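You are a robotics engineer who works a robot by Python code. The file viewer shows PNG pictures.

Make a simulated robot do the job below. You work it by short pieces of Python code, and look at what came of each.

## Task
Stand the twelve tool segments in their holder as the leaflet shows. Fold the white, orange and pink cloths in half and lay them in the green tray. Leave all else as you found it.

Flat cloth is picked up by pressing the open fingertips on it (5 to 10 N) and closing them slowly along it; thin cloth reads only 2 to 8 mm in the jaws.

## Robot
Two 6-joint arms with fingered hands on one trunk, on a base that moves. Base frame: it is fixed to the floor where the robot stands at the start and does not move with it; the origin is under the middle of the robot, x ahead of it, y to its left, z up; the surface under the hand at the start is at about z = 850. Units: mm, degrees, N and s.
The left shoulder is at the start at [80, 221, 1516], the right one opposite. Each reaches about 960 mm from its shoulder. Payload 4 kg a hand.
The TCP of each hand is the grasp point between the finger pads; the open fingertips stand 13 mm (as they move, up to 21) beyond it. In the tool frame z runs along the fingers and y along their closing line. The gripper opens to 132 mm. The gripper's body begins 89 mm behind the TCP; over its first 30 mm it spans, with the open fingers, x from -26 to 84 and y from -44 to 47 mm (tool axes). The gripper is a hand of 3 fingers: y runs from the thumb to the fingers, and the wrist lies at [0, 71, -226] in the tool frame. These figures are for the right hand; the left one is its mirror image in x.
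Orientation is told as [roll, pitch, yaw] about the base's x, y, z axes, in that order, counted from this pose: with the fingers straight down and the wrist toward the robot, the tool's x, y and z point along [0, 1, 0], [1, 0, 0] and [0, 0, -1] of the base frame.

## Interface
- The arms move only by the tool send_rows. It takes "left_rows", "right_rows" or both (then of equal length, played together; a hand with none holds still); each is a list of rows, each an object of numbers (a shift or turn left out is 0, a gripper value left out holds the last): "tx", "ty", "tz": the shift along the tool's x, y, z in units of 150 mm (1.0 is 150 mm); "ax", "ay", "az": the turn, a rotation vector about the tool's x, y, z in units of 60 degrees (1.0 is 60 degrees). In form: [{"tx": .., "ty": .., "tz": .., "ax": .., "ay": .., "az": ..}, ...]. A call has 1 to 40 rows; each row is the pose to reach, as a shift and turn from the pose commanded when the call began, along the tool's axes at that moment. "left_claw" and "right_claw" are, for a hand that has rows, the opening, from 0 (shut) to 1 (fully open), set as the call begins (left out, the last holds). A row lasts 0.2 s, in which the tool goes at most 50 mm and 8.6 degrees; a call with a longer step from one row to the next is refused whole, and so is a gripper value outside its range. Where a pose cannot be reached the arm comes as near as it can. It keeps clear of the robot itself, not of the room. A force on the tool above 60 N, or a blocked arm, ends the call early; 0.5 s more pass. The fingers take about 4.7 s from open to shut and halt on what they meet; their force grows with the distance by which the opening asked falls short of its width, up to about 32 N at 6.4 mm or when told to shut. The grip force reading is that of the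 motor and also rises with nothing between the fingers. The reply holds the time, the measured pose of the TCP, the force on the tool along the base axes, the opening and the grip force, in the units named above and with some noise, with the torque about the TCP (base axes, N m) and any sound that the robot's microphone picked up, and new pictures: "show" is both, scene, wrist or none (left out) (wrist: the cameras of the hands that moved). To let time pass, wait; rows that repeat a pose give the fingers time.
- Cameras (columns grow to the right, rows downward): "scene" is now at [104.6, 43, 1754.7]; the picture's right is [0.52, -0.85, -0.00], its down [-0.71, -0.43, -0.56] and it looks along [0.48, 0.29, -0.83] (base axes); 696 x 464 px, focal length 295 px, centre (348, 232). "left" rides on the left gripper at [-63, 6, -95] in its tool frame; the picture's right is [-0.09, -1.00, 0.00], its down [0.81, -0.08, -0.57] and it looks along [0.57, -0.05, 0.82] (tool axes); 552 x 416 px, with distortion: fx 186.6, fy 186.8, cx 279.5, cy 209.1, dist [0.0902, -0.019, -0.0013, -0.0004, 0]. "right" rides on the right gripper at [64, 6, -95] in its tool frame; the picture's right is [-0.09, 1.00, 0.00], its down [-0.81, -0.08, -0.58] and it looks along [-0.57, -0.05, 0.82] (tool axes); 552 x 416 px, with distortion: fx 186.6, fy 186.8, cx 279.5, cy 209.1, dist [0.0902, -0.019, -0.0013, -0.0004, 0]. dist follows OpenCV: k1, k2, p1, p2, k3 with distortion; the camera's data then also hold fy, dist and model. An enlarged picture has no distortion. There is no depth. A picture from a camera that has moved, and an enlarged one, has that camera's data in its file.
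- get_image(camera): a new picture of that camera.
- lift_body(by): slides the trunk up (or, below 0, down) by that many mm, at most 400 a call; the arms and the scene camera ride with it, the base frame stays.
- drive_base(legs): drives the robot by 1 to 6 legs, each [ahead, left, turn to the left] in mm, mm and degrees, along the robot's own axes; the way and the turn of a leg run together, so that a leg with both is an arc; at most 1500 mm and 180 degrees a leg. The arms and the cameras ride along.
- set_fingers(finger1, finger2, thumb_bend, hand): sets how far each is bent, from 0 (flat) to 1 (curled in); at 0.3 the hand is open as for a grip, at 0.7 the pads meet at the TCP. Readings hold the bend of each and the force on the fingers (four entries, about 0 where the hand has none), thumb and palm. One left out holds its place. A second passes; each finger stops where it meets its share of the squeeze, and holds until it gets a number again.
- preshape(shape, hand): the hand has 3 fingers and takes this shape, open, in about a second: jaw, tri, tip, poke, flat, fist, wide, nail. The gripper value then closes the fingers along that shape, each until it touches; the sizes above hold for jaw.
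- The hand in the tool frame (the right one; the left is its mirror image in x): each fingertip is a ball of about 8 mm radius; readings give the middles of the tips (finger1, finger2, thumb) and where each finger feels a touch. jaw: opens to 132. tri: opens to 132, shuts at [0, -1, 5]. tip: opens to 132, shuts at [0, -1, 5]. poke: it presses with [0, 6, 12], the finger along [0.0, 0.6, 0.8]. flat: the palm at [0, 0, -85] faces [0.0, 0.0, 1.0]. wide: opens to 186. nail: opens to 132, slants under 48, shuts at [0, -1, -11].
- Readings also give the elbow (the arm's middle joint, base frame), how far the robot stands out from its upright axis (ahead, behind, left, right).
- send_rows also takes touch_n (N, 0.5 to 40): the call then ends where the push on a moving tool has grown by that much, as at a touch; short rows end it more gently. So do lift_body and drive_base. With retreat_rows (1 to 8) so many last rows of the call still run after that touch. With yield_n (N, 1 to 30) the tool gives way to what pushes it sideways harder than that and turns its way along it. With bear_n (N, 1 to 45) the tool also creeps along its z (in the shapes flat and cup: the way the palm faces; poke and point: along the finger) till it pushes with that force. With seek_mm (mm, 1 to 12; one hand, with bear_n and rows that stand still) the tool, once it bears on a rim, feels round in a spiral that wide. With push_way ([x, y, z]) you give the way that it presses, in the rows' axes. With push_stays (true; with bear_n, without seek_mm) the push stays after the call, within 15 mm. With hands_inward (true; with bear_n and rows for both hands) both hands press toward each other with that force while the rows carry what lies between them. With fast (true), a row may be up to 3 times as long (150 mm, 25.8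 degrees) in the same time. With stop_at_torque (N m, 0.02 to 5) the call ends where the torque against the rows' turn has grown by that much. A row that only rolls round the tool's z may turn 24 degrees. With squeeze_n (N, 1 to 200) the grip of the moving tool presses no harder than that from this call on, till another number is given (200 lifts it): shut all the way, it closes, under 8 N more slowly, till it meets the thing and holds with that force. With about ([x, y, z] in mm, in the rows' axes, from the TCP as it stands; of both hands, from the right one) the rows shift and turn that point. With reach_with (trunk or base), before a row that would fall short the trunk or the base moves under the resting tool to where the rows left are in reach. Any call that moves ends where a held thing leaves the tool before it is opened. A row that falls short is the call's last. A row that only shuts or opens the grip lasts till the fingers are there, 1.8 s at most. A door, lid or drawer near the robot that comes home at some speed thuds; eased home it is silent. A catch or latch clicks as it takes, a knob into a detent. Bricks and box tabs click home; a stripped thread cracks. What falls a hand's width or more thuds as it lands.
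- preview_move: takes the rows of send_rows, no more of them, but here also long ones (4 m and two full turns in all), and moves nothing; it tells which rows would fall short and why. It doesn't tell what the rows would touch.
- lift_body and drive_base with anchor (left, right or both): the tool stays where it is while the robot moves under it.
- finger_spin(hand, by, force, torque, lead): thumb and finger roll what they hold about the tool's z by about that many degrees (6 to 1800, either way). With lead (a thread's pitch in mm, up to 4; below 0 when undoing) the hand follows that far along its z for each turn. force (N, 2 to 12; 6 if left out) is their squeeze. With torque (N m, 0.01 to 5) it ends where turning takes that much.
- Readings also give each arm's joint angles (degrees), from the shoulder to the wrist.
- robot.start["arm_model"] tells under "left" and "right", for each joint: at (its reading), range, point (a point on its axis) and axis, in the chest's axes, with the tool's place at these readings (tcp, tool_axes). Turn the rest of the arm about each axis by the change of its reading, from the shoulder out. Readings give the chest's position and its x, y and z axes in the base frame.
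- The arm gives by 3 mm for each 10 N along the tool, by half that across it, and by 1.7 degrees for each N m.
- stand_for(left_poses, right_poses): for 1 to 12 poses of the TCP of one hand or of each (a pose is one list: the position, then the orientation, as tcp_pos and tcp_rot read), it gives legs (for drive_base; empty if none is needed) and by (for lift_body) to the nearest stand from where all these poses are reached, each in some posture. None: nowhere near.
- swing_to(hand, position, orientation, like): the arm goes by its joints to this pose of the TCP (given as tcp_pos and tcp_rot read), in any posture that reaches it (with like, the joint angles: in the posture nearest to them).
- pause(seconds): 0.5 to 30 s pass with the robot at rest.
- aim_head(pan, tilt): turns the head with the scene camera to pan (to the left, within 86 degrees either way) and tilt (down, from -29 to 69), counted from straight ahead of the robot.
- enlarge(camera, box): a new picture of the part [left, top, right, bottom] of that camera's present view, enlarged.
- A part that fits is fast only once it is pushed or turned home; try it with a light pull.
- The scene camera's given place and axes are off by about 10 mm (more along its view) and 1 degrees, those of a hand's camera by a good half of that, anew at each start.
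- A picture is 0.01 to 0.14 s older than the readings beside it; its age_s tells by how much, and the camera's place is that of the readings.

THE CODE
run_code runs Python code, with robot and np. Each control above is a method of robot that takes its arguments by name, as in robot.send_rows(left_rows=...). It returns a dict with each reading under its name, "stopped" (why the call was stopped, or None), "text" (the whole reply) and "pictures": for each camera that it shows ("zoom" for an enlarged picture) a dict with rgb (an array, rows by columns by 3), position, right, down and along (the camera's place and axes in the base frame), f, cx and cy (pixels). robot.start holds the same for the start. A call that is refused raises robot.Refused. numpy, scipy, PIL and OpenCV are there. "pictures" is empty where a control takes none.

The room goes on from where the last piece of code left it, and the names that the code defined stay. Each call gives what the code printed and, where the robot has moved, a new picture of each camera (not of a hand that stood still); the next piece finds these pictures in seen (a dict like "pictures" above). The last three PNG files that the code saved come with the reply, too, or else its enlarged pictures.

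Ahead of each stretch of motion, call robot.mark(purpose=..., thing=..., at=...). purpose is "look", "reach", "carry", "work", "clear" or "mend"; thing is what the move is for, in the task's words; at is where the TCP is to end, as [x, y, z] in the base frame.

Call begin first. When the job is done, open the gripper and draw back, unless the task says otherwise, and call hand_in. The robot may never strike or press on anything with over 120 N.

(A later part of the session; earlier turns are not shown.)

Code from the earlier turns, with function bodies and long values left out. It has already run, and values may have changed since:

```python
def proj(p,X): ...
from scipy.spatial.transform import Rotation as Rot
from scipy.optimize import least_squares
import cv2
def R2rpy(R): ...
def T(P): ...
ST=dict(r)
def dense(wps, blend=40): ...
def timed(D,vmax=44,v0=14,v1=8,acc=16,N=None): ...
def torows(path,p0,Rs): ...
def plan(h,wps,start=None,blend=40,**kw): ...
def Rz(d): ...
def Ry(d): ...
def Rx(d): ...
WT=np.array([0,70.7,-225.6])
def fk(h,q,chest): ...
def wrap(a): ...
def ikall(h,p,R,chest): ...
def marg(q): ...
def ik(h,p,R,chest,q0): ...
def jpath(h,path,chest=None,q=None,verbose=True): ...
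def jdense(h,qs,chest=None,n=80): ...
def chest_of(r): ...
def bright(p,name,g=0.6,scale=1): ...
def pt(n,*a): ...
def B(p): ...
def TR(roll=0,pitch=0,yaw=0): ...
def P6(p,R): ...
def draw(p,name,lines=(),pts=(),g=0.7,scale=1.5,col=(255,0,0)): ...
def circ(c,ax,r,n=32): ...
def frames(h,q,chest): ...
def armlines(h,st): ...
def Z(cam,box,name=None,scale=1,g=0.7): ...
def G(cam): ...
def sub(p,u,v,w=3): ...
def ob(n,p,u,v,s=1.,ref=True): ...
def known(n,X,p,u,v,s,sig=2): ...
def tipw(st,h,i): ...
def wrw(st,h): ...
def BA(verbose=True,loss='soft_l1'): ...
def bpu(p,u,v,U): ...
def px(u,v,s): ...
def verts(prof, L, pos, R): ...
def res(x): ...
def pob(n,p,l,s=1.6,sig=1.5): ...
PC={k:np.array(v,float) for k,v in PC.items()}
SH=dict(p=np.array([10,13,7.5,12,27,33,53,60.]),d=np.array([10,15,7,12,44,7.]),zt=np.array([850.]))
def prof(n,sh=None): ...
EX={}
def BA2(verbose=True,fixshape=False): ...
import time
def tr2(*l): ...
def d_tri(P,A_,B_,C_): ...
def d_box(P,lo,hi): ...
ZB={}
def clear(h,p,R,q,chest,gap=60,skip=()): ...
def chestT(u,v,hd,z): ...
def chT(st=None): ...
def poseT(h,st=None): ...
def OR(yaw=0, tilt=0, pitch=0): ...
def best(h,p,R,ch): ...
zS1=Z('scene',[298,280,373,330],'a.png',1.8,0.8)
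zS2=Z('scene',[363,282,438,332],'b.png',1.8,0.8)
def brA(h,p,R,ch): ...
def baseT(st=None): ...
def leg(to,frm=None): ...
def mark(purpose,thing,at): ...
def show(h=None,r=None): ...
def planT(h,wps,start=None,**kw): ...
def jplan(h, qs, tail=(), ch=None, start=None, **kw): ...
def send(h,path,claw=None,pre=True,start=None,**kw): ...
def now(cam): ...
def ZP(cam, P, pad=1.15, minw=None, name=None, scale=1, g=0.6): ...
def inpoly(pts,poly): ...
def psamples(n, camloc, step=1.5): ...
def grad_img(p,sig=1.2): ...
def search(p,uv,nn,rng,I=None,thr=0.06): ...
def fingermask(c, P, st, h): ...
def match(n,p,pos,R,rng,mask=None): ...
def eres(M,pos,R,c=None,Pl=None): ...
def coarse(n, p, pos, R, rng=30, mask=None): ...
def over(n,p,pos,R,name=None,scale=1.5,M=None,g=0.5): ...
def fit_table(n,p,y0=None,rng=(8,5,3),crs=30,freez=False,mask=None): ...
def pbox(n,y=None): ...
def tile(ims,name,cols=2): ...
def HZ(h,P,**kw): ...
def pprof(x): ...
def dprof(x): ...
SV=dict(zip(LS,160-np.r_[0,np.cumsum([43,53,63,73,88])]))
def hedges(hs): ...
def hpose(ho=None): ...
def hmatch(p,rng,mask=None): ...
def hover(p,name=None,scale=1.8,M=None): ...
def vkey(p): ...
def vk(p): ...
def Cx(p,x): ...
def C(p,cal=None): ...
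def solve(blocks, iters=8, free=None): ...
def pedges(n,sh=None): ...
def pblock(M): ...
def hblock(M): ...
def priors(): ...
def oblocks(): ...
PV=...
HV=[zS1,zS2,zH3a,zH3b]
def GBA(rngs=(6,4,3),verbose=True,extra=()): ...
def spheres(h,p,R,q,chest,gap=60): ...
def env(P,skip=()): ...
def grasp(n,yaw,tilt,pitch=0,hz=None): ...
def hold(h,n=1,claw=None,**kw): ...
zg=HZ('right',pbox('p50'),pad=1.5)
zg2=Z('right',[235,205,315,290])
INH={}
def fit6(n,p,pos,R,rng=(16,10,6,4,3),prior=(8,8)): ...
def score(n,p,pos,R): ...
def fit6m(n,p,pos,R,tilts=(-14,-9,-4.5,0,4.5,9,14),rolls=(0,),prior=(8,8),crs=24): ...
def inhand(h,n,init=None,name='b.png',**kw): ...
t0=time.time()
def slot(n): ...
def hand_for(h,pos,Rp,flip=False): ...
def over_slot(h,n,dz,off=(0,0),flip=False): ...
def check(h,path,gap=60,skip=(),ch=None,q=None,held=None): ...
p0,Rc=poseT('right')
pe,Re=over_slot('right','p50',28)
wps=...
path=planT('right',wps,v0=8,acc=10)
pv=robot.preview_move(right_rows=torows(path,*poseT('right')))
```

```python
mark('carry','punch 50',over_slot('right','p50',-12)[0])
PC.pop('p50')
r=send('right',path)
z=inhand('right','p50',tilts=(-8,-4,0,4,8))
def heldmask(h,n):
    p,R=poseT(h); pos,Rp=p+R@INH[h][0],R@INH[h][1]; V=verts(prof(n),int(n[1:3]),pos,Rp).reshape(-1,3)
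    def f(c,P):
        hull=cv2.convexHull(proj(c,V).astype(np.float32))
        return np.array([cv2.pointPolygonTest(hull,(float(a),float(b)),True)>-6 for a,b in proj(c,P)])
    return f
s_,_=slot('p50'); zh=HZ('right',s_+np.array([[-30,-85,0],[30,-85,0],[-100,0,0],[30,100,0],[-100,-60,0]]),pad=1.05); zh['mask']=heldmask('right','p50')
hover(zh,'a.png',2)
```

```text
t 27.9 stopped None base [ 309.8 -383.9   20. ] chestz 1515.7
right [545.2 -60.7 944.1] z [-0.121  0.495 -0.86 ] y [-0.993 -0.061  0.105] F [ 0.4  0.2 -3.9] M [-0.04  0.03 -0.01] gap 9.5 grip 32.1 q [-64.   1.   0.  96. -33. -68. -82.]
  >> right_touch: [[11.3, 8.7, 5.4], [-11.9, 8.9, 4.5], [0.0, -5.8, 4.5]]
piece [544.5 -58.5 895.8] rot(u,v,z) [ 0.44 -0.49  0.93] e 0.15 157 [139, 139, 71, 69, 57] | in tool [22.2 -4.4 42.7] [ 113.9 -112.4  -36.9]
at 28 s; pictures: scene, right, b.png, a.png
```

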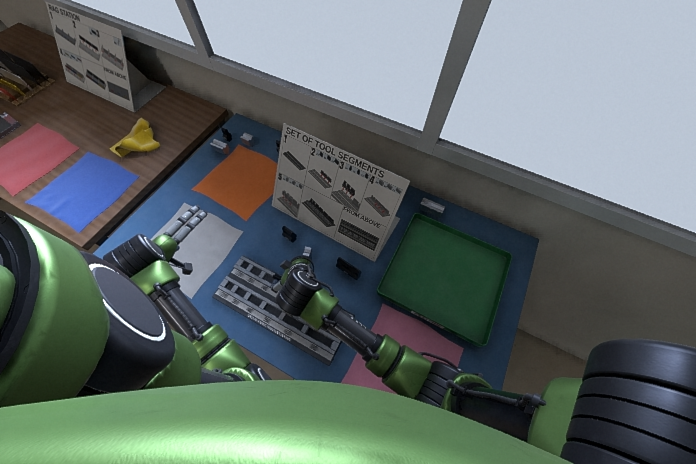

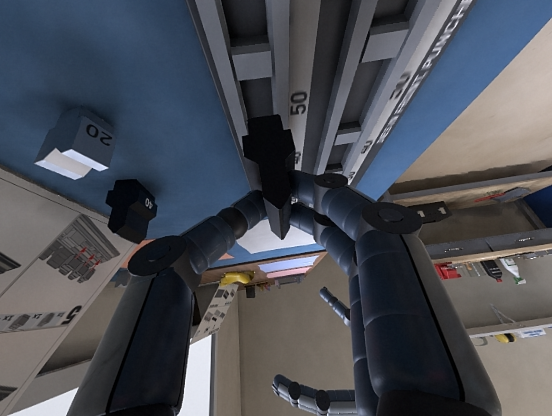

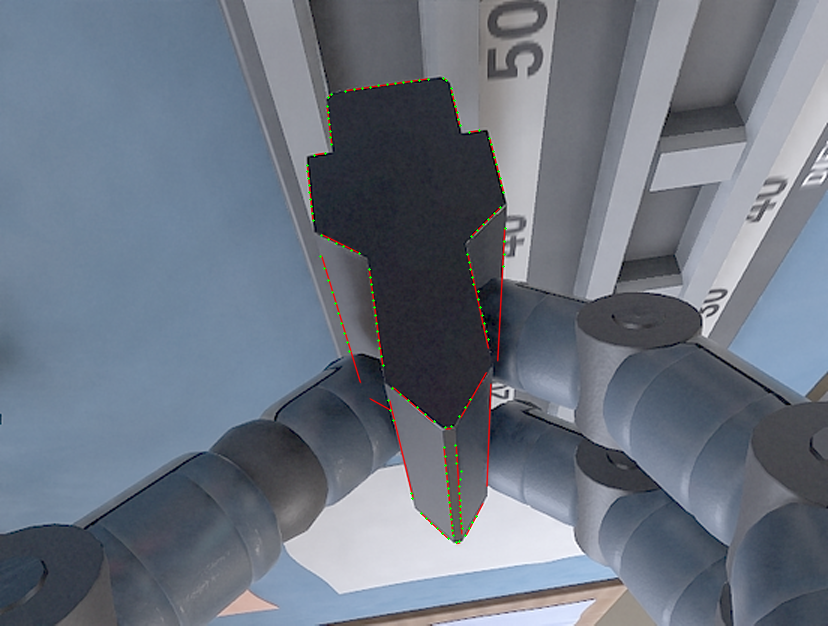

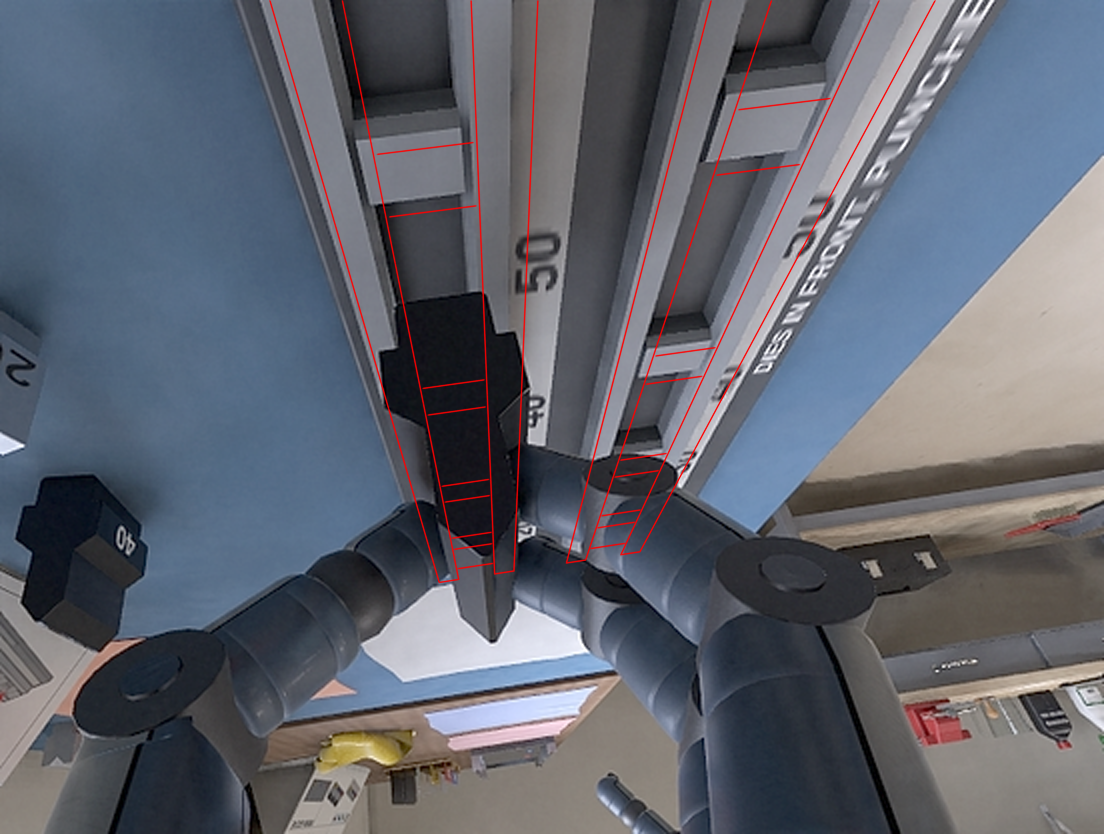

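```python
HC=[]  # divider corner observations: (pic,row,L,end,side,u,v)
for row,L,e,sd_,u,v in [(1,60,1,1,357,139),(1,60,1,-1,460,127),(1,50,-1,1,371,205),(1,50,-1,-1,464,193),(-1,60,1,1,723,95),(-1,60,1,-1,823,83),(-1,50,-1,1,706,162),(-1,50,-1,-1,799,150),(-1,50,1,1,646,350),(-1,50,1,-1,711,341),(-1,40,-1,1,641,378),(-1,40,-1,-1,702,368)]: HC.append((zh,row,L,e,sd_,*px(u,v,2)))
for p,l in [(zS1,[(1,20,1,1,195,155),(1,20,1,-1,188,256),(1,20,-1,1,322,154),(1,30,1,1,384,153),(1,30,1,-1,379,255),(1,40,1,1,624,152),(1,40,1,-1,624,254),(1,40,-1,1,851,150),(1,50,1,1,916,150),(1,50,1,-1,918,252),(-1,20,1,1,168,523),(-1,20,1,-1,159,636),(-1,30,1,1,368,522),(-1,30,1,-1,363,635),(-1,40,1,1,620,520),(-1,40,1,-1,617,633),(-1,50,1,1,924,518),(-1,50,1,-1,927,631)]),
            (zS2,[(1,50,-1,1,104,114),(1,60,1,1,168,113),(1,60,1,-1,176,215),(1,60,-1,1,493,111),(1,80,1,1,557,111),(1,80,1,-1,569,211),(1,80,-1,1,977,108),(-1,60,1,1,197,482),(-1,60,1,-1,203,594),(-1,60,-1,1,535,478),(-1,80,1,1,603,478),(-1,80,1,-1,616,591),(-1,80,-1,1,1044,474),(-1,80,-1,-1,1063,586)])]:
    for row,L,e,sd_,u,v in l: HC.append((p,row,L,e,sd_,*px(u,v,1.8)))
EX['dl']=np.array([10.6])
def hcblocks(rg=None):
    bl=[]
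    for pid in {id(o[0]) for o in HC}:
        oo=[o for o in HC if id(o[0])==pid]; p=oo[0][0]
        def f(cal,vw,ho,hs,dl,oo=oo,p=p):
            pos,R=hpose(ho); P=np.array([[o[1]*hs[0]+o[4]*dl[0],SV[o[2]]+o[3]*(o[2]/2+hs[3]),0] for o in oo])
            return (proj(Cx(p,cal+vw),pos+P@R.T)-np.array([o[5:7] for o in oo])).ravel()/.7
        bl.append(([('cal',p['cam']),('view',vk(p)),('ex','ho'),('ex','hs'),('ex','dl')],f,1.5))
    return bl
# the two standing segments in this view help too
ims=[]
for n in('d20','p40'):
    p=HZ('right',pbox(n),pad=1.5); y,M,e=fit_table(n,p,crs=30,rng=(12,8,5,3),freez=True); print(n,y.round(1),PC[n].round(1),e); ims.append(over(n,p,y[[0,1,3]],Rz(y[2]),scale=1)); PV.append((n,p))
tile(ims,'c.png')
HV0=HV[:]; HV.clear(); EX['hs'][1:3]=[12.5,21.5]
GBA(rngs=(20,10,5,3),extra=[hcblocks])
hover(zh,'a.png',2); tile([hover(p,scale=1.2) for p in HV0],'b.png')
```

```text
d20 [673.3 -56.2  15.7 849.6] [671.8 -54.6  16. ] 0.4541930951337536
p40 [701.   33.5  -7.9 850.1] [700.1  35.6  -7.9] 0.19778880205860982
scene [  2.59   4.49 -11.99  -0.28   0.39  -0.74] +- [1.2  1.19 1.71 0.05 0.07 0.08]
d80 [1032.12 -344.63    0.66] +- [1.02 0.95 0.25]
d [ 9.93 14.96  7.01 12.98 41.77  6.91] +- [0.05 0.04 0.05 0.09 0.08 0.12]
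zt [850.44] +- [1.68]
p80 [ 690.   -197.16   -6.45] +- [0.86 0.67 0.15]
p [ 9.91 13.92  6.91 12.98 27.69 33.79 53.72 61.85] +- [0.05 0.04 0.03 0.08 0.09 0.1  0.1  0.09]
d20 [672.21 -55.9   15.9 ] +- [0.84 0.66 0.16]
p40 [700.41  34.32  -7.85] +- [0.86 0.67 0.14]
d60 [890.76 488.9    2.82] +- [1.33 0.83 0.16]
d40 [975.28 417.93   0.05] +- [1.28 0.88 0.21]
right [ 3.43 -0.29  2.01  0.06 -0.12 -0.03] +- [0.97 1.46 1.   0.07 0.09 0.07]
p50_0 [1018.42 -209.5     5.57] +- [0.94 0.69 0.13]
left [ 1.84  0.31  4.85  0.26  0.28 -0.37] +- [1.6  1.43 1.98 0.15 0.17 0.1 ]
p30 [1005.25  275.66    8.71] +- [1.17 0.9  0.28]
p20 [954.15 506.5    0.66] +- [1.38 0.89 0.41]
d30 [1030.82 -142.85   -0.09] +- [0.94 0.75 0.45]
p60 [1027.71  -13.74  -16.27] +- [0.97 0.76 0.15]
d50 [1041.35   74.99   -4.16] +- [1.01 0.93 0.26]
ho [506.53 -61.2    0.75 869.25] +- [0.84 0.68 0.09 1.72]
hs [  38.61   12.5    22.      2.63  188.   -218.     10.  ] +- [0.05 3.   3.   0.05 5.   5.   0.01]
dl [11.04] +- [0.05]
[('d80', 's', 0.21), ('p80', 's', 0.24), ('d20', 's', 0.22), ('p40', 's', 0.33), ('d60', 's', 0.13), ('d40', 's', 0.24), ('p50', 'r', 0.3), ('p30', 'l', 0.47), ('p50', 'r', 0.48), ('d60', 's', 0.25), ('d40', 's', 0.28), ('p20', 's', 0.37), ('d60', 'l', 0.31), ('d40', 'l', 0.27), ('d20', 's', 0.22), ('p40', 's', 0.37), ('p80', 's', 0.37), ('p30', 's', 0.26), ('d30', 'r', 0.16), ('p60', 'r', 0.19), ('d50', 'r', 0.28), ('p30', 'r', 0.37), ('p50', 'r', 0.2), ('d20', 'r', 0.45), ('p40', 'r', 0.16)]
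{}
at 28 s; pictures: c.png, a.png, b.png
```

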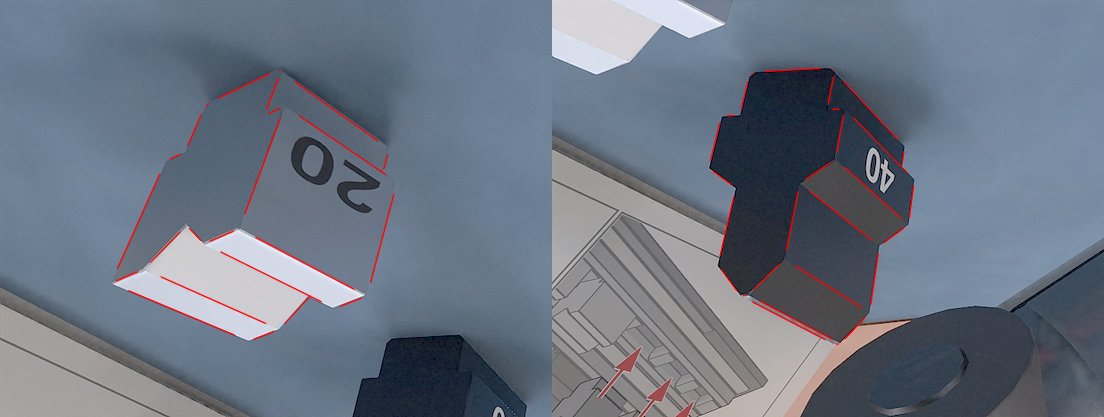

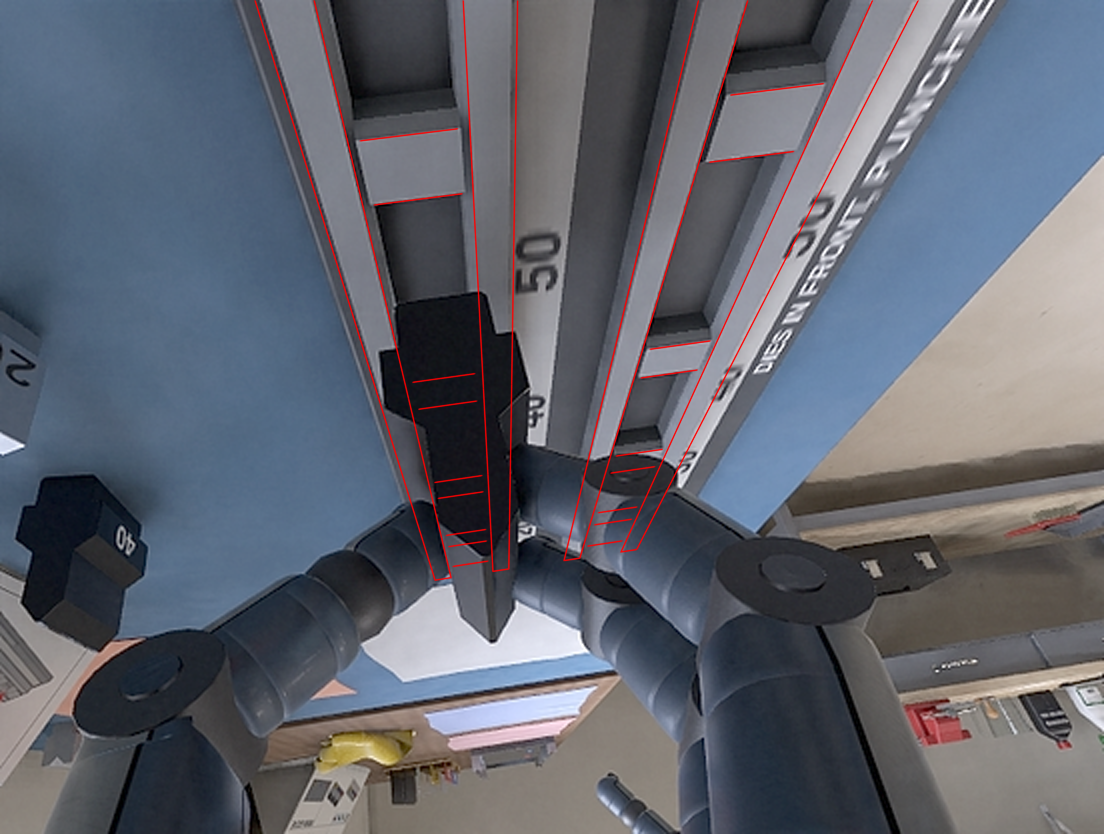

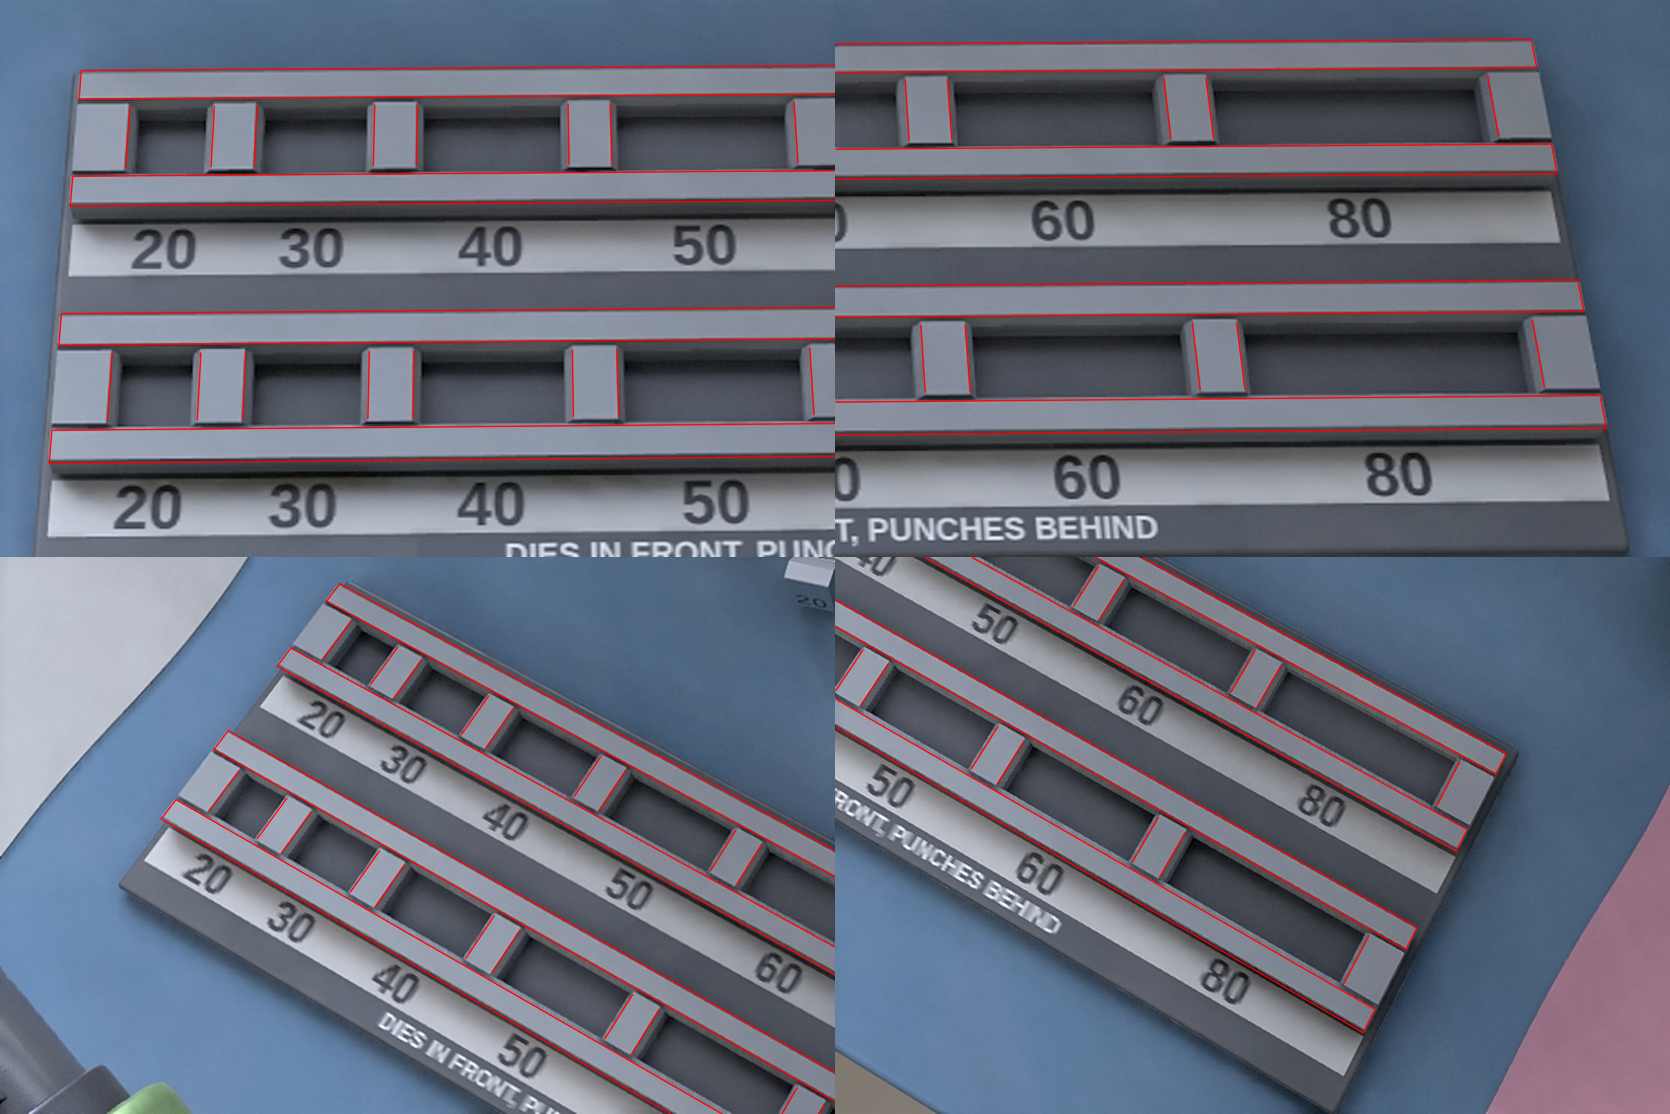

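```python
EX['hs'][1:3]=[12.6,22]
z=inhand('right','p50',tilts=(-3,0,3),name=None)
print('slot',slot('p50')[0])
def piece_now(h): p,R=poseT(h); return p+R@INH[h][0],R@INH[h][1]
def rel_slot(h,n):
    s_,Rs=slot(n); pos,Rp=piece_now(h); 
    if Rp[0,0]<0: Rp=Rp@Rz(180)
    print('  vs slot',(Rs.T@(pos-s_)).round(2),'rot',Rot.from_matrix(Rs.T@Rp).as_rotvec(degrees=True).round(2)); return Rs.T@(pos-s_)
def insert(h,n,flip=False,touch=6,depth=14.5,off=(0,0)):
    z0=piece_now(h)[0][2]-slot(n)[0][2]
    a=over_slot(h,n,min(z0-2,max(8,z0*.5)),off,flip); b=over_slot(h,n,-depth,off,flip)
    path=planT(h,[a+(3,),b],vmax=5,v0=5,v1=4)
    check(h,path,14,held=n,skip=('holder',))
    r=send(h,path,touch_n=touch); rel_slot(h,n); return r
r=insert('right','p50')
z=inhand('right','p50',tilts=(-3,0,3)); rel_slot('right','p50')
```

```text
piece [543.7 -57.8 896.1] rot(u,v,z) [ 0.32 -0.62  0.87] e 0.09 155 [138, 138, 138] | in tool [21.4 -3.7 42.9] [ 114.  -112.3  -37.2]
slot [545.12359517 -59.69881935 869.2543068 ]
right n 9 dmax 563 margin 43.3 qend [-63.   1.   0.  89. -34. -62. -79.] min [-64.   1.   0.  89. -34. -67. -82.] max [-63.   1.   0.  96. -32. -62. -79.] maxstep 1.0
  clear [(-9, 'holder*', 'held', 7), (4, 'table*', 'held', 8), (35, 'table', 'tip', 8), (59, 'd20', 'finger', 8), (96, 'd20*', 'held', 3), (99, 'p80', 'finger', 8), (119, 'p40', 'finger', 8)]
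t 30.6 stopped stopped in row 9 (right hand): the force on the tool changed by as much as was asked; the commanded pose now lies on the row's line, as far along as the tool got base [ 309.8 -383.9   20. ] chestz 1515.6
right [547.3 -62.7 906.8] z [-0.128  0.489 -0.863] y [-0.992 -0.059  0.113] F [-0.2  0.3 -2. ] M [-0.   -0.05 -0.07] gap 9.9 grip 31.8 q [-63.   1.   0.  90. -33. -63. -80.]
  >> right_touch: [[12.4, 9.6, 7.2], [-11.8, 7.8, 4.1], [-0.8, -5.5, 4.1]]
  vs slot [  0.27  -0.51 -10.43] rot [-0.1  -0.14  0.06]
piece [545.  -60.1 858.6] rot(u,v,z) [0.11 0.75 1.89] e 0.27 145 [116, 116, 116] | in tool [21.4 -3.3 43.1] [ 112.8 -112.9  -35.8]
  vs slot [ -0.1   -0.42 -10.61] rot [0.11 0.75 1.14]
at 31 s; pictures: scene, right, b.png
```

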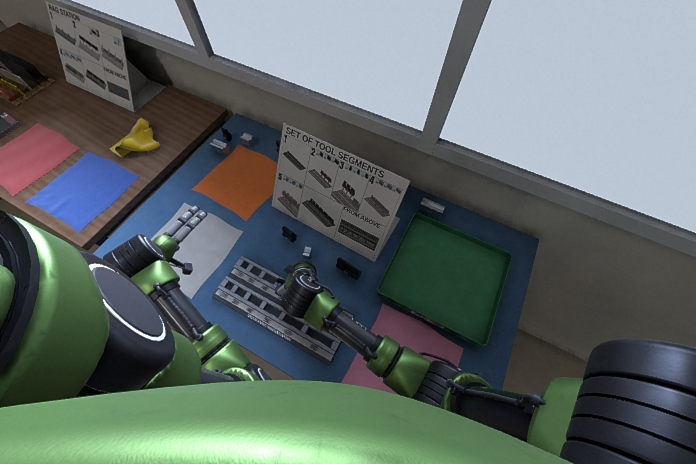

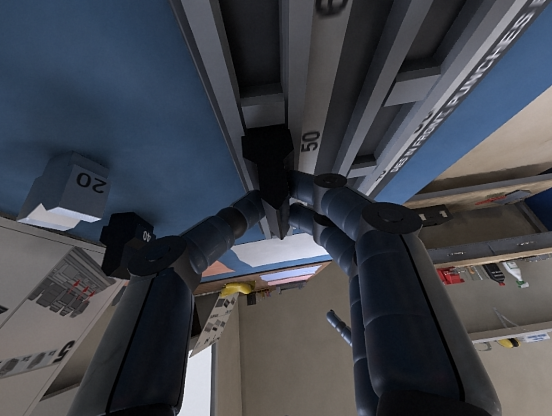

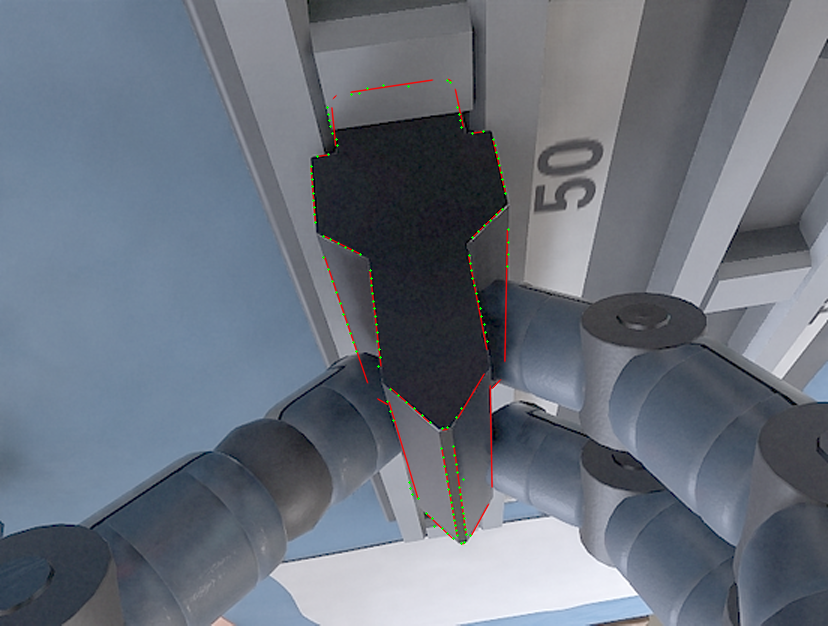

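```python
def placed(n):
    s_,R=slot(n); PC[n]=np.array([s_[0],s_[1],EX['ho'][2]]); ZB[n]=858.3
def freeze(n):
    # keep the old place as a calibration target
    PC[n+'_0']=PC[n].copy(); PV[:]=[(e[0],e[1],n+'_0') if e[0]==n and len(e)==2 else e for e in PV]
def grasp(n,yaw,tilt,pitch=0,hz=None):
    y=PC[n]; R=Rz(y[2])@OR(yaw,tilt,pitch); hz=hz or (44.5 if n[0]=='p' else 31)
    return np.array([y[0],y[1],SH['zt'][0]+hz])-R@np.array([0,-.2,4.4]),R
def atgrasp(h,n,name='a.png',crs=24):
    z=HZ(h,pbox(n),pad=1.4); y,M,e=fit_table(n,z,crs=crs,rng=(12,8,5,3)); over(n,z,y[[0,1,3]],Rz(y[2]),name,M=M,scale=1.2)
    p,R=poseT(h); print('seen',y.round(1),'was',PC[n].round(1),'e',round(e,2),'grip point in tool',(R.T@(y[[0,1,3]]+[0,0,44.5 if n[0]=='p' else 31]-p)).round(1),'tips',ST[h+'_fingertips'])
    return y,z
placed('p50')
p0,Rc=poseT('right'); pg,Rg=grasp('p80',180,10)
mark('clear','punch 50',p0+[0,-15,45])
path=[(p0,Rc)]+planT('right',[(p0+[0,-15,55],Rc,30),(pg-Rg[:,2]*65,Rg,40),(pg,Rg)],v1=6,acc=10)
check('right',path,38,skip=('table',))
mark('reach','punch 80',pg)
r=send('right',path,claw=0.29)
y,z=atgrasp('right','p80')
```

```text
right n 11 dmax 560 margin 34.5 qend [ -45.   -2.    0.   96.  -36.  -74. -100.] min [ -63.   -4.    0.   90.  -36.  -80. -105.] max [-45.   1.   0. 108. -31. -63. -79.] maxstep 5.0
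  clear [(7, 'p50', 'tip', 0), (9, 'p80', 'tip', 10), (21, 'holder', 'tip', 0), (47, 'leaf', 'finger', 10), (59, 'stand', 'tip', 10), (61, 'd20', 'finger', 0), (82, 'tray', 'tip', 9)]
t 34.2 stopped None base [ 309.8 -383.9   20. ] chestz 1515.7
right [ 689.5 -198.9  897.9] z [ 0.01   0.172 -0.985] y [-0.994  0.11   0.009] F [ 0.5 -0.3  0.7] M [0.04 0.09 0.02] gap 38.8 grip 0.0 q [ -45.   -2.    0.   96.  -36.  -73. -101.]
seen [ 689.9 -197.1   -6.6  850.4] was [ 690.  -197.2   -6.5] e 0.21 grip point in tool [-1.3 -0.2  3.2] tips [[11.9, 26.4, 5.5], [-11.4, 27.2, 4.8], [0.3, -28.2, 4.8]]
at 34 s; pictures: scene, right, a.png
```

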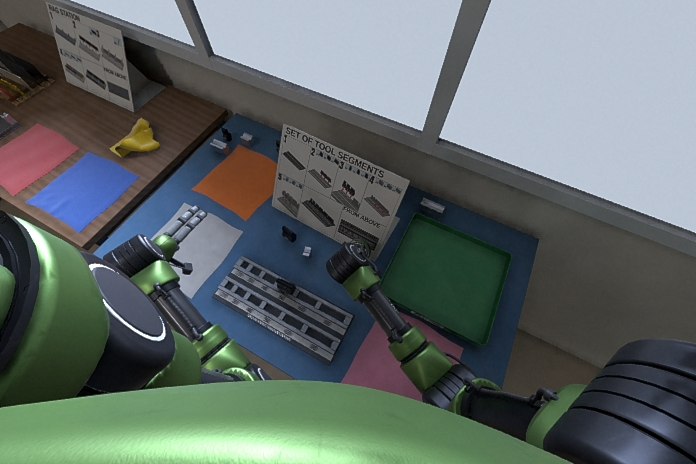

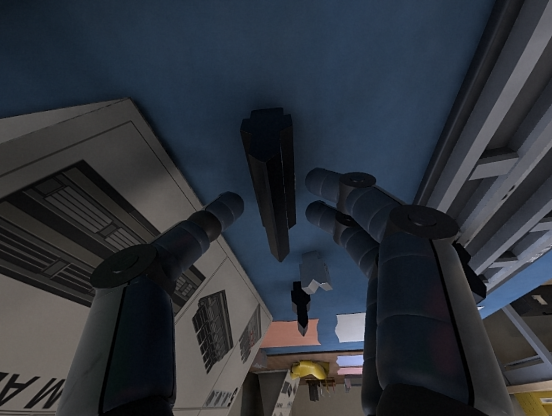

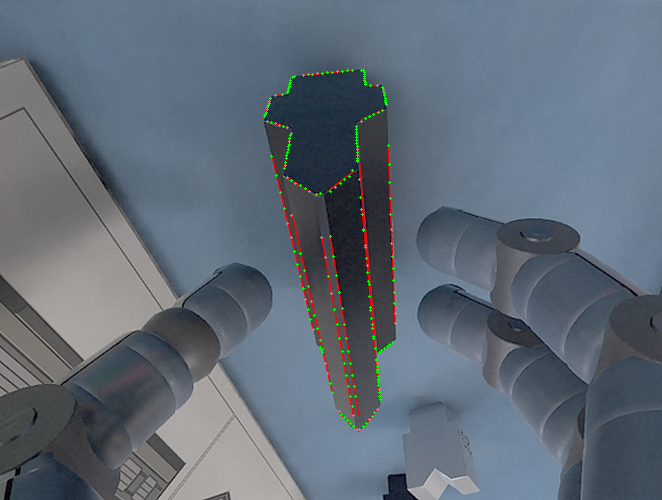

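```python
PV.append(('p80',z)); freeze('p80')
def grip(h,n,y=None):
    y=PC[n] if y is None else y
    r=hold(h,1,claw=0)
    assert r[h+'_grip_force']>20 and r[h+'_finger_gap']>(6 if n[0]=='p' else 22)
    z=inhand(h,n,(np.array([y[0],y[1],SH['zt'][0]]),Rz(y[2])),name='a.png'); PC.pop(n); return z
def holderview(h,n,name='c.png',upd_=True):
    s_,_=slot(n); L=int(n[1:3])/2; sg=1 if now(h)['position'][1]>s_[1] else -1
    z=HZ(h,s_+np.array([[-35,sg*(L+60),0],[35,sg*(L+60),0],[-100 if n[0]=='p' else 100,0,0],[30,-sg*60,0],[-30,-sg*60,0]]),pad=1.05); z['mask']=heldmask(h,n)
    ho=EX['ho'].copy(); c=C(z)
    for rg in(6,4,3,2):
        M=hmatch(z,rg,z['mask']); E=hedges(EX['hs']); Pl=E[M['I'],0]+(E[M['I'],1]-E[M['I'],0])*M['T'][:,None]
        s=least_squares(lambda x:np.r_[eres(M,*hpose(x),c,Pl),(x-EX['ho'])/np.array([1,1,.1,.7])],ho,loss='cauchy',f_scale=.7); ho=s.x
    keep=EX['ho'].copy(); EX['ho']=ho; s2,_=slot(n); hover(z,name,1.7,M); EX['ho']=keep
    print('holder seen: slot shift',(s2-s_).round(2),'yaw',round(ho[2]-keep[2],2),'e',np.median(np.abs(s.fun)).round(2),len(M['I'])); return s2-s_,z
z=grip('right','p80',y)
p0,Rc=poseT('right'); pe,Re=over_slot('right','p80',16)
path=planT('right',[(p0+[0,0,62],Rc,35),(pe+[0,0,30],Re,30),(pe,Re)],v0=8,acc=10); check('right',path,14,held='p80')
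mark('carry','punch 80',over_slot('right','p80',-11)[0])
r=send('right',path)
z=inhand('right','p80',tilts=(-6,-3,0,3,6)); rel_slot('right','p80'); d,zh2=holderview('right','p80')
```

```text
t 36.3 stopped None base [ 309.8 -383.9   20. ] chestz 1515.7
right [ 689.1 -198.8  897.3] z [ 0.009  0.172 -0.985] y [-0.994  0.11   0.01 ] F [-0.6  0.   0.4] M [0.05 0.16 0.04] gap 10.5 grip 32.0 q [ -45.   -2.    0.   96.  -36.  -73. -101.]
  >> right_touch: [[11.7, 7.1, 5.2], [-11.8, 7.7, 4.9], [0.3, -5.8, 3.0]]
  tips [[12.2, 11.2, 4.7], [-12.5, 12.4, 5.4], [0.2, -13.3, 2.7]] ff [15.2, 16.2, 0.0, 0.1, 30.0, 0.0]
piece [ 689.9 -196.9  850.4] rot(u,v,z) [-0.14 -0.5  -6.59] e 0.15 171 [157, 157, 157, 70, 69, 56, 47] | in tool [ 6.2 -1.  46.5] [ 122.8 -122.3  -11.9]
right n 8 dmax 529 margin 26.3 qend [-66. -13.   0. 111. -38. -86. -93.] min [ -66.  -13.    0.   98.  -38.  -89. -106.] max [-45.  -2.   0. 115. -35. -75. -93.] maxstep 6.0
  clear [(12, 'table*', 'held', 0), (15, 'holder*', 'held', 7), (44, 'table', 'tip', 0), (47, 'holder', 'tip', 7), (53, 'leaf', 'finger', 0), (57, 'tray*', 'held', 0), (58, 'leaf*', 'held', 0)]
t 38.3 stopped None base [ 309.8 -383.9   20. ] chestz 1515.7
right [ 547.  -222.2  932.7] z [-0.018  0.177 -0.984] y [-1.    -0.016  0.016] F [ 0.3  0.2 -6.5] M [-0.02  0.05 -0.01] gap 10.5 grip 32.1 q [-66. -13.   0. 111. -38. -86. -92.]
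  >> right_touch: [[11.2, 7.0, 3.2], [-12.2, 7.7, 4.9], [0.3, -7.5, 2.5]]
piece [ 549.3 -220.5  885.8] rot(u,v,z) [-0.13 -3.16 -0.03] e 0.2 172 [142, 142, 141, 65, 52] | in tool [ 6.7 -3.  46.4] [ 124.3 -123.1  -15.7]
  vs slot [ 2.05  0.12 16.55] rot [-0.15 -3.16 -0.78]
holder seen: slot shift [-0.01 -0.33 -0.3 ] yaw -0.05 e 0.44 139
at 38 s; pictures: scene, right, a.png, b.png, c.png
```

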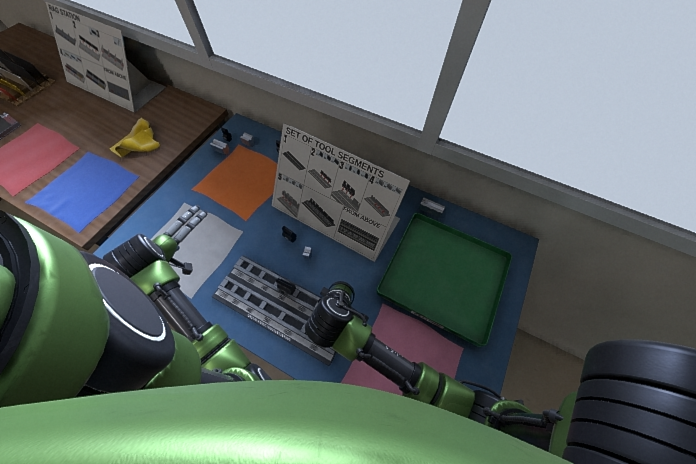

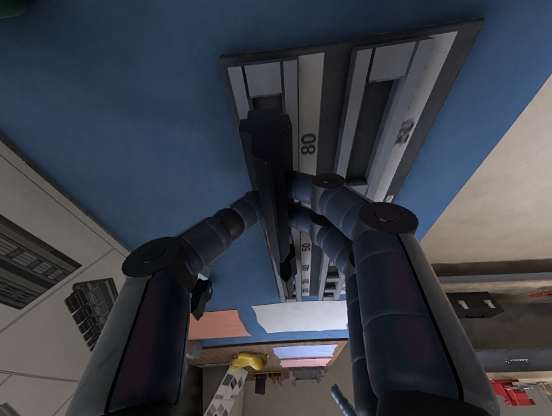

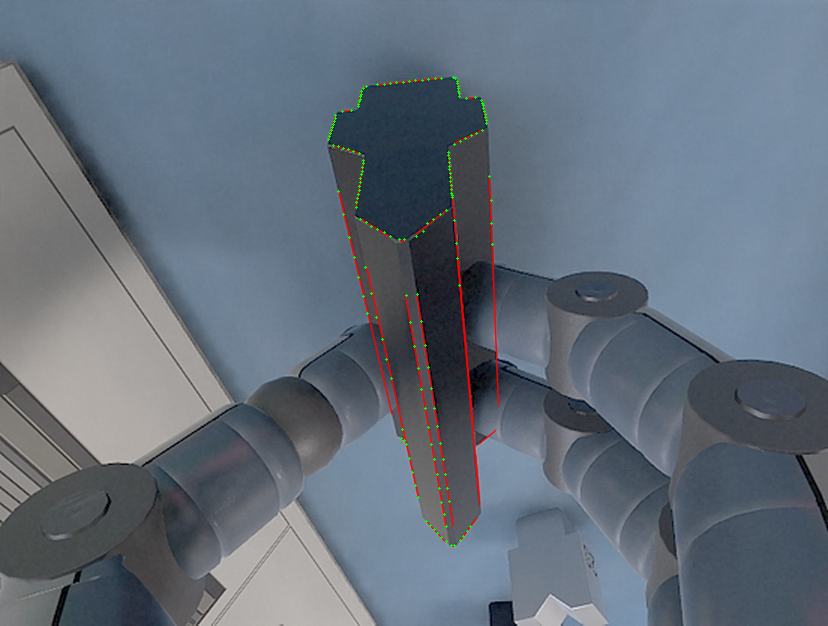

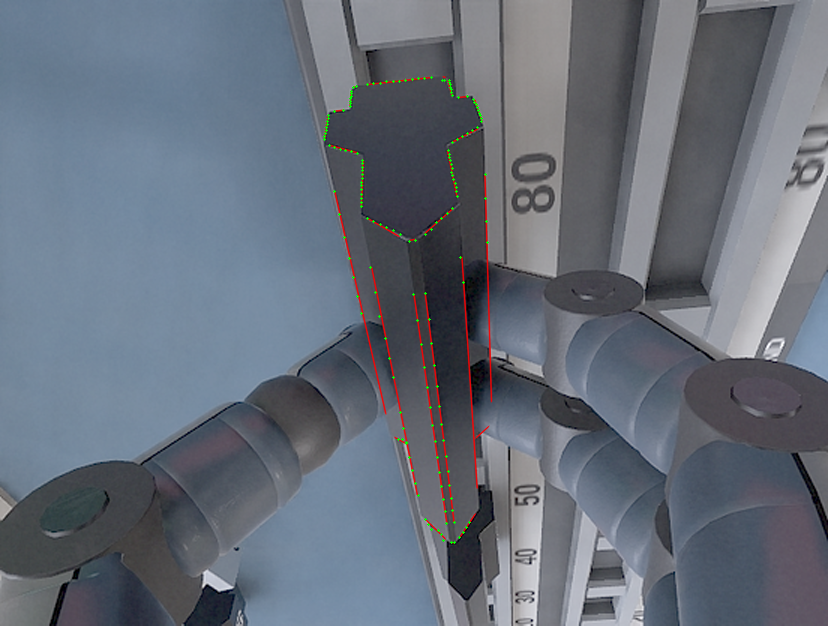

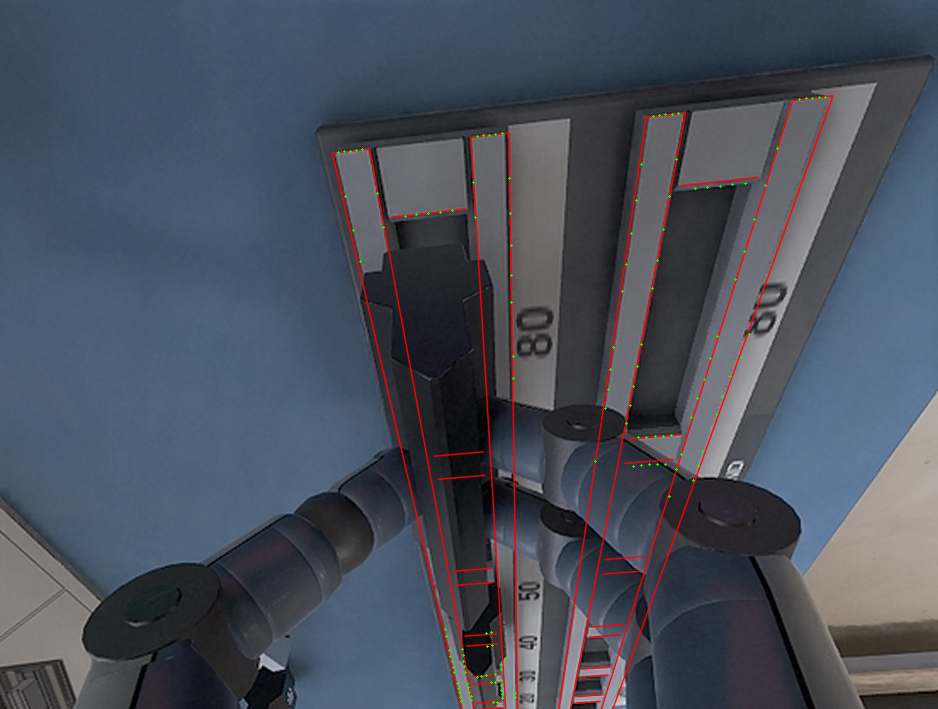

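```python
r=insert('right','p80',off=(0,-.1),touch=7)
z=inhand('right','p80',tilts=(-3,0,3)); rel_slot('right','p80')
```

```text
right n 8 dmax 489 margin 29.4 qend [-64. -13.   0. 107. -35. -81. -92.] min [-66. -13.   0. 107. -37. -86. -94.] max [-64. -13.   0. 111. -35. -81. -92.] maxstep 1.0
  clear [(-10, 'holder*', 'held', 6), (4, 'table*', 'held', 7), (37, 'table', 'tip', 7), (90, 'tray', 'finger', 7), (95, 'tray*', 'held', 2), (96, 'p50*', 'held', 0), (118, 'p50', 'tip', 0)]
t 40.8 stopped stopped in row 8 (right hand): the force on the tool changed by as much as was asked; the commanded pose now lies on the row's line, as far along as the tool got base [ 309.8 -383.9   20. ] chestz 1515.6
right [ 547.9 -222.9  905.4] z [-0.07   0.177 -0.982] y [-0.997 -0.026  0.066] F [-0.2  0.5 -5.1] M [-0.07  0.03  0.  ] gap 10.5 grip 32.0 q [-64. -13.   0. 107. -35. -82. -92.]
  >> right_touch: [[11.4, 6.6, 5.2], [-11.3, 7.0, 4.9], [-0.3, -7.4, 2.6]]
  vs slot [  0.53  -0.48 -10.8 ] rot [-0.08 -0.26 -0.18]
piece [ 548.  -220.7  858.6] rot(u,v,z) [ 0.22 -0.17  0.4 ] e 0.27 168 [131, 131, 131] | in tool [ 6.3 -3.3 46.3] [ 124.6 -123.   -15.3]
  vs slot [  0.79  -0.07 -10.66] rot [ 0.22 -0.17 -0.35]
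at 41 s; pictures: scene, right, b.png
```

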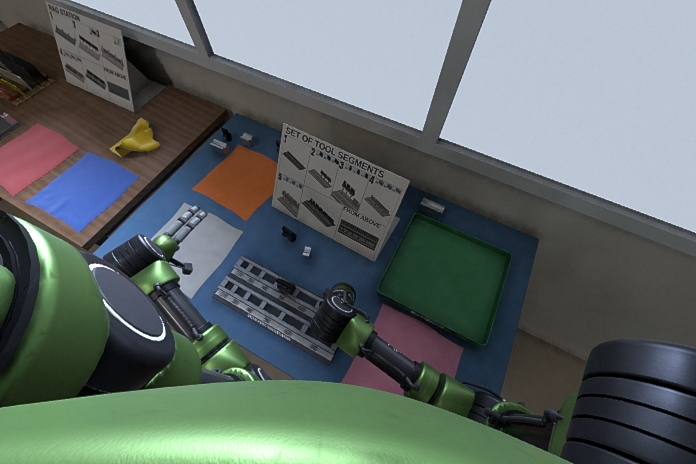

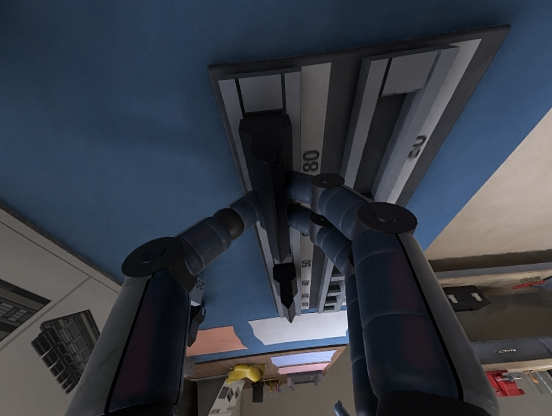

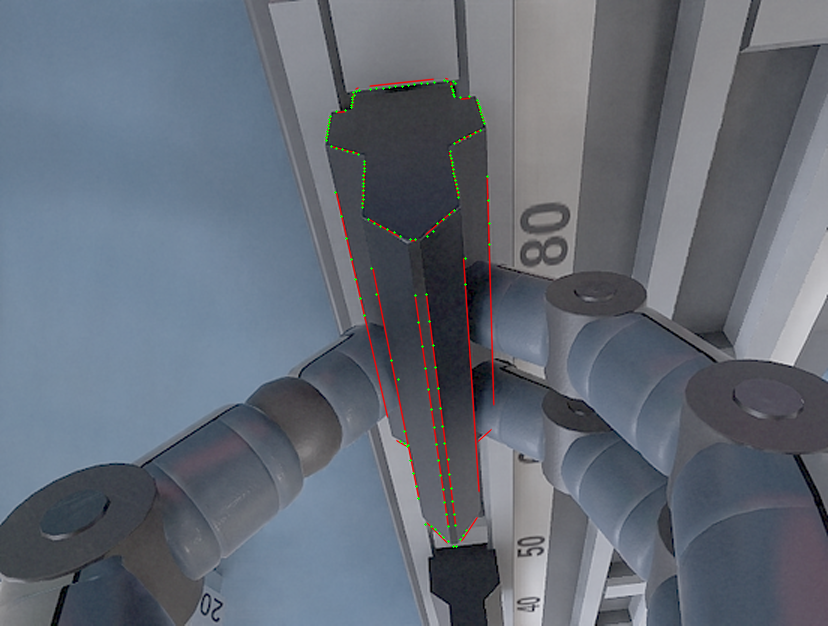

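```python
_sp=spheres
def spheres(h,p,R,q,chest,gap=60):
    nm,P,r_=_sp(h,p,R,q,chest,gap); sx=1 if h=='right' else -1
    return nm+['block'],np.vstack([P,p+R@np.array([-32*sx,0,-130])]),np.r_[r_,18]
def grasp(n,yaw,tilt,pitch=0,hz=None,dyaw=0):
    y=PC[n]; R=Rz(y[2]+dyaw)@OR(yaw,tilt,pitch); hz=hz or (44.5 if n[0]=='p' else 31)
    return np.array([y[0],y[1],SH['zt'][0]+hz])-R@np.array([0,-.2,4.4]),R
def umax(hd): return 372-abs(hd)*2.4
def evalg(h,n,tilt,pitch,base,z,lifts=(0,15,40,80),gap=40,yaw=0):
    ch=chestT(*base,z); pg,Rg=grasp(n,yaw,tilt,pitch); out=[];ms=[];dm=0
    for dz in lifts:
        p=pg+[0,0,dz]; q,d=brA(h,p,Rg,ch); dm=max(dm,d); ms.append(marg(q)); out.append(clear(h,p,Rg,q,ch,gap+(16 if n[0]=='d' else 0),skip=(n,'table'))[0])
    return out,ms,dm
res_=[]
for tilt in(-10,0,10,20):
 for pitch in(8,11,14,17):
  for hd in(0,-15,-30):
   for vs in(-40,30,100):
    u=umax(hd)-5; v=vs-(Rz(hd)@[82,221,0])[1]
    pg,Rg=grasp('p60',0,tilt,pitch); S_=chestT(u,v,hd,0)[0]+Rz(hd)@[74.4,220.8,0]; W=pg+Rg@WT; r_=np.hypot(*(W-S_)[:2])
    if r_>700: continue
    z=min(1585,W[2]+np.sqrt(711**2-r_**2))
    out,ms,dm=evalg('left','p60',tilt,pitch,(u,v,hd),z,lifts=(0,15))
    res_.append((min(o[0] for o in out),tilt,pitch,hd,round(u),round(v),round(z),round(dm),np.round(ms).tolist(),out))
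for pt_ in(8,11,14,17):
    for x in sorted([x for x in res_ if x[2]==pt_],key=lambda x:-x[0])[:5]: print(x)
```

```text
(10, 20, 8, -15, 331, -232, 1531, 711, [14.0, 10.0], [(10, 'frame', 'wrist'), (18, 'frame', 'wrist')])
(10, 20, 8, -30, 295, -190, 1543, 711, [15.0, 11.0], [(10, 'frame', 'wrist'), (18, 'frame', 'wrist')])
(9, 20, 8, 0, 367, -261, 1504, 711, [11.0, 7.0], [(9, 'leaf', 'fore'), (14, 'leaf', 'fore')])
(8, 10, 8, 0, 367, -191, 1492, 711, [8.0, 4.0], [(8, 'frame', 'wrist'), (13, 'frame', 'flange')])
(8, 10, 8, -15, 331, -162, 1521, 711, [11.0, 7.0], [(8, 'frame', 'wrist'), (13, 'frame', 'flange')])
(18, 10, 11, 0, 367, -261, 1523, 711, [16.0, 11.0], [(18, 'frame', 'wrist'), (23, 'frame', 'flange')])
(18, 10, 11, 0, 367, -191, 1514, 711, [13.0, 9.0], [(18, 'frame', 'wrist'), (23, 'frame', 'flange')])
(18, 10, 11, -15, 331, -232, 1550, 711, [18.0, 13.0], [(18, 'frame', 'wrist'), (23, 'frame', 'flange')])
(18, 10, 11, -15, 331, -162, 1541, 711, [16.0, 11.0], [(18, 'frame', 'wrist'), (23, 'frame', 'flange')])
(18, 10, 11, -30, 295, -190, 1562, 711, [19.0, 15.0], [(18, 'frame', 'wrist'), (23, 'frame', 'flange')])
(23, 10, 14, -30, 295, -190, 1578, 711, [24.0, 19.0], [(23, 'leaf', 'fore'), (29, 'leaf', 'fore')])
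(23, 10, 14, -30, 295, -120, 1570, 711, [21.0, 17.0], [(23, 'leaf', 'fore'), (28, 'leaf', 'fore')])
(22, 0, 14, 0, 367, -191, 1528, 711, [17.0, 12.0], [(22, 'frame', 'wrist'), (25, 'frame', 'flange')])
(22, 0, 14, -15, 331, -162, 1554, 711, [19.0, 15.0], [(22, 'frame', 'wrist'), (25, 'frame', 'flange')])
(22, 0, 14, -30, 295, -120, 1566, 711, [20.0, 16.0], [(22, 'frame', 'wrist'), (25, 'frame', 'flange')])
(24, 0, 17, -30, 295, -190, 1584, 711, [26.0, 21.0], [(24, 'leaf', 'fore'), (30, 'leaf', 'fore')])
(24, 0, 17, -30, 295, -120, 1582, 711, [25.0, 20.0], [(24, 'leaf', 'fore'), (30, 'leaf', 'fore')])
(23, 0, 17, -15, 331, -232, 1572, 711, [25.0, 20.0], [(23, 'leaf', 'fore'), (29, 'leaf', 'fore')])
(23, 0, 17, -30, 295, -50, 1570, 711, [23.0, 19.0], [(23, 'leaf', 'fore'), (29, 'leaf', 'fore')])
(22, 0, 17, -15, 331, -162, 1571, 711, [24.0, 19.0], [(22, 'leaf', 'fore'), (28, 'leaf', 'fore')])
at 41 s; pictures: none, as the robot has not moved
```

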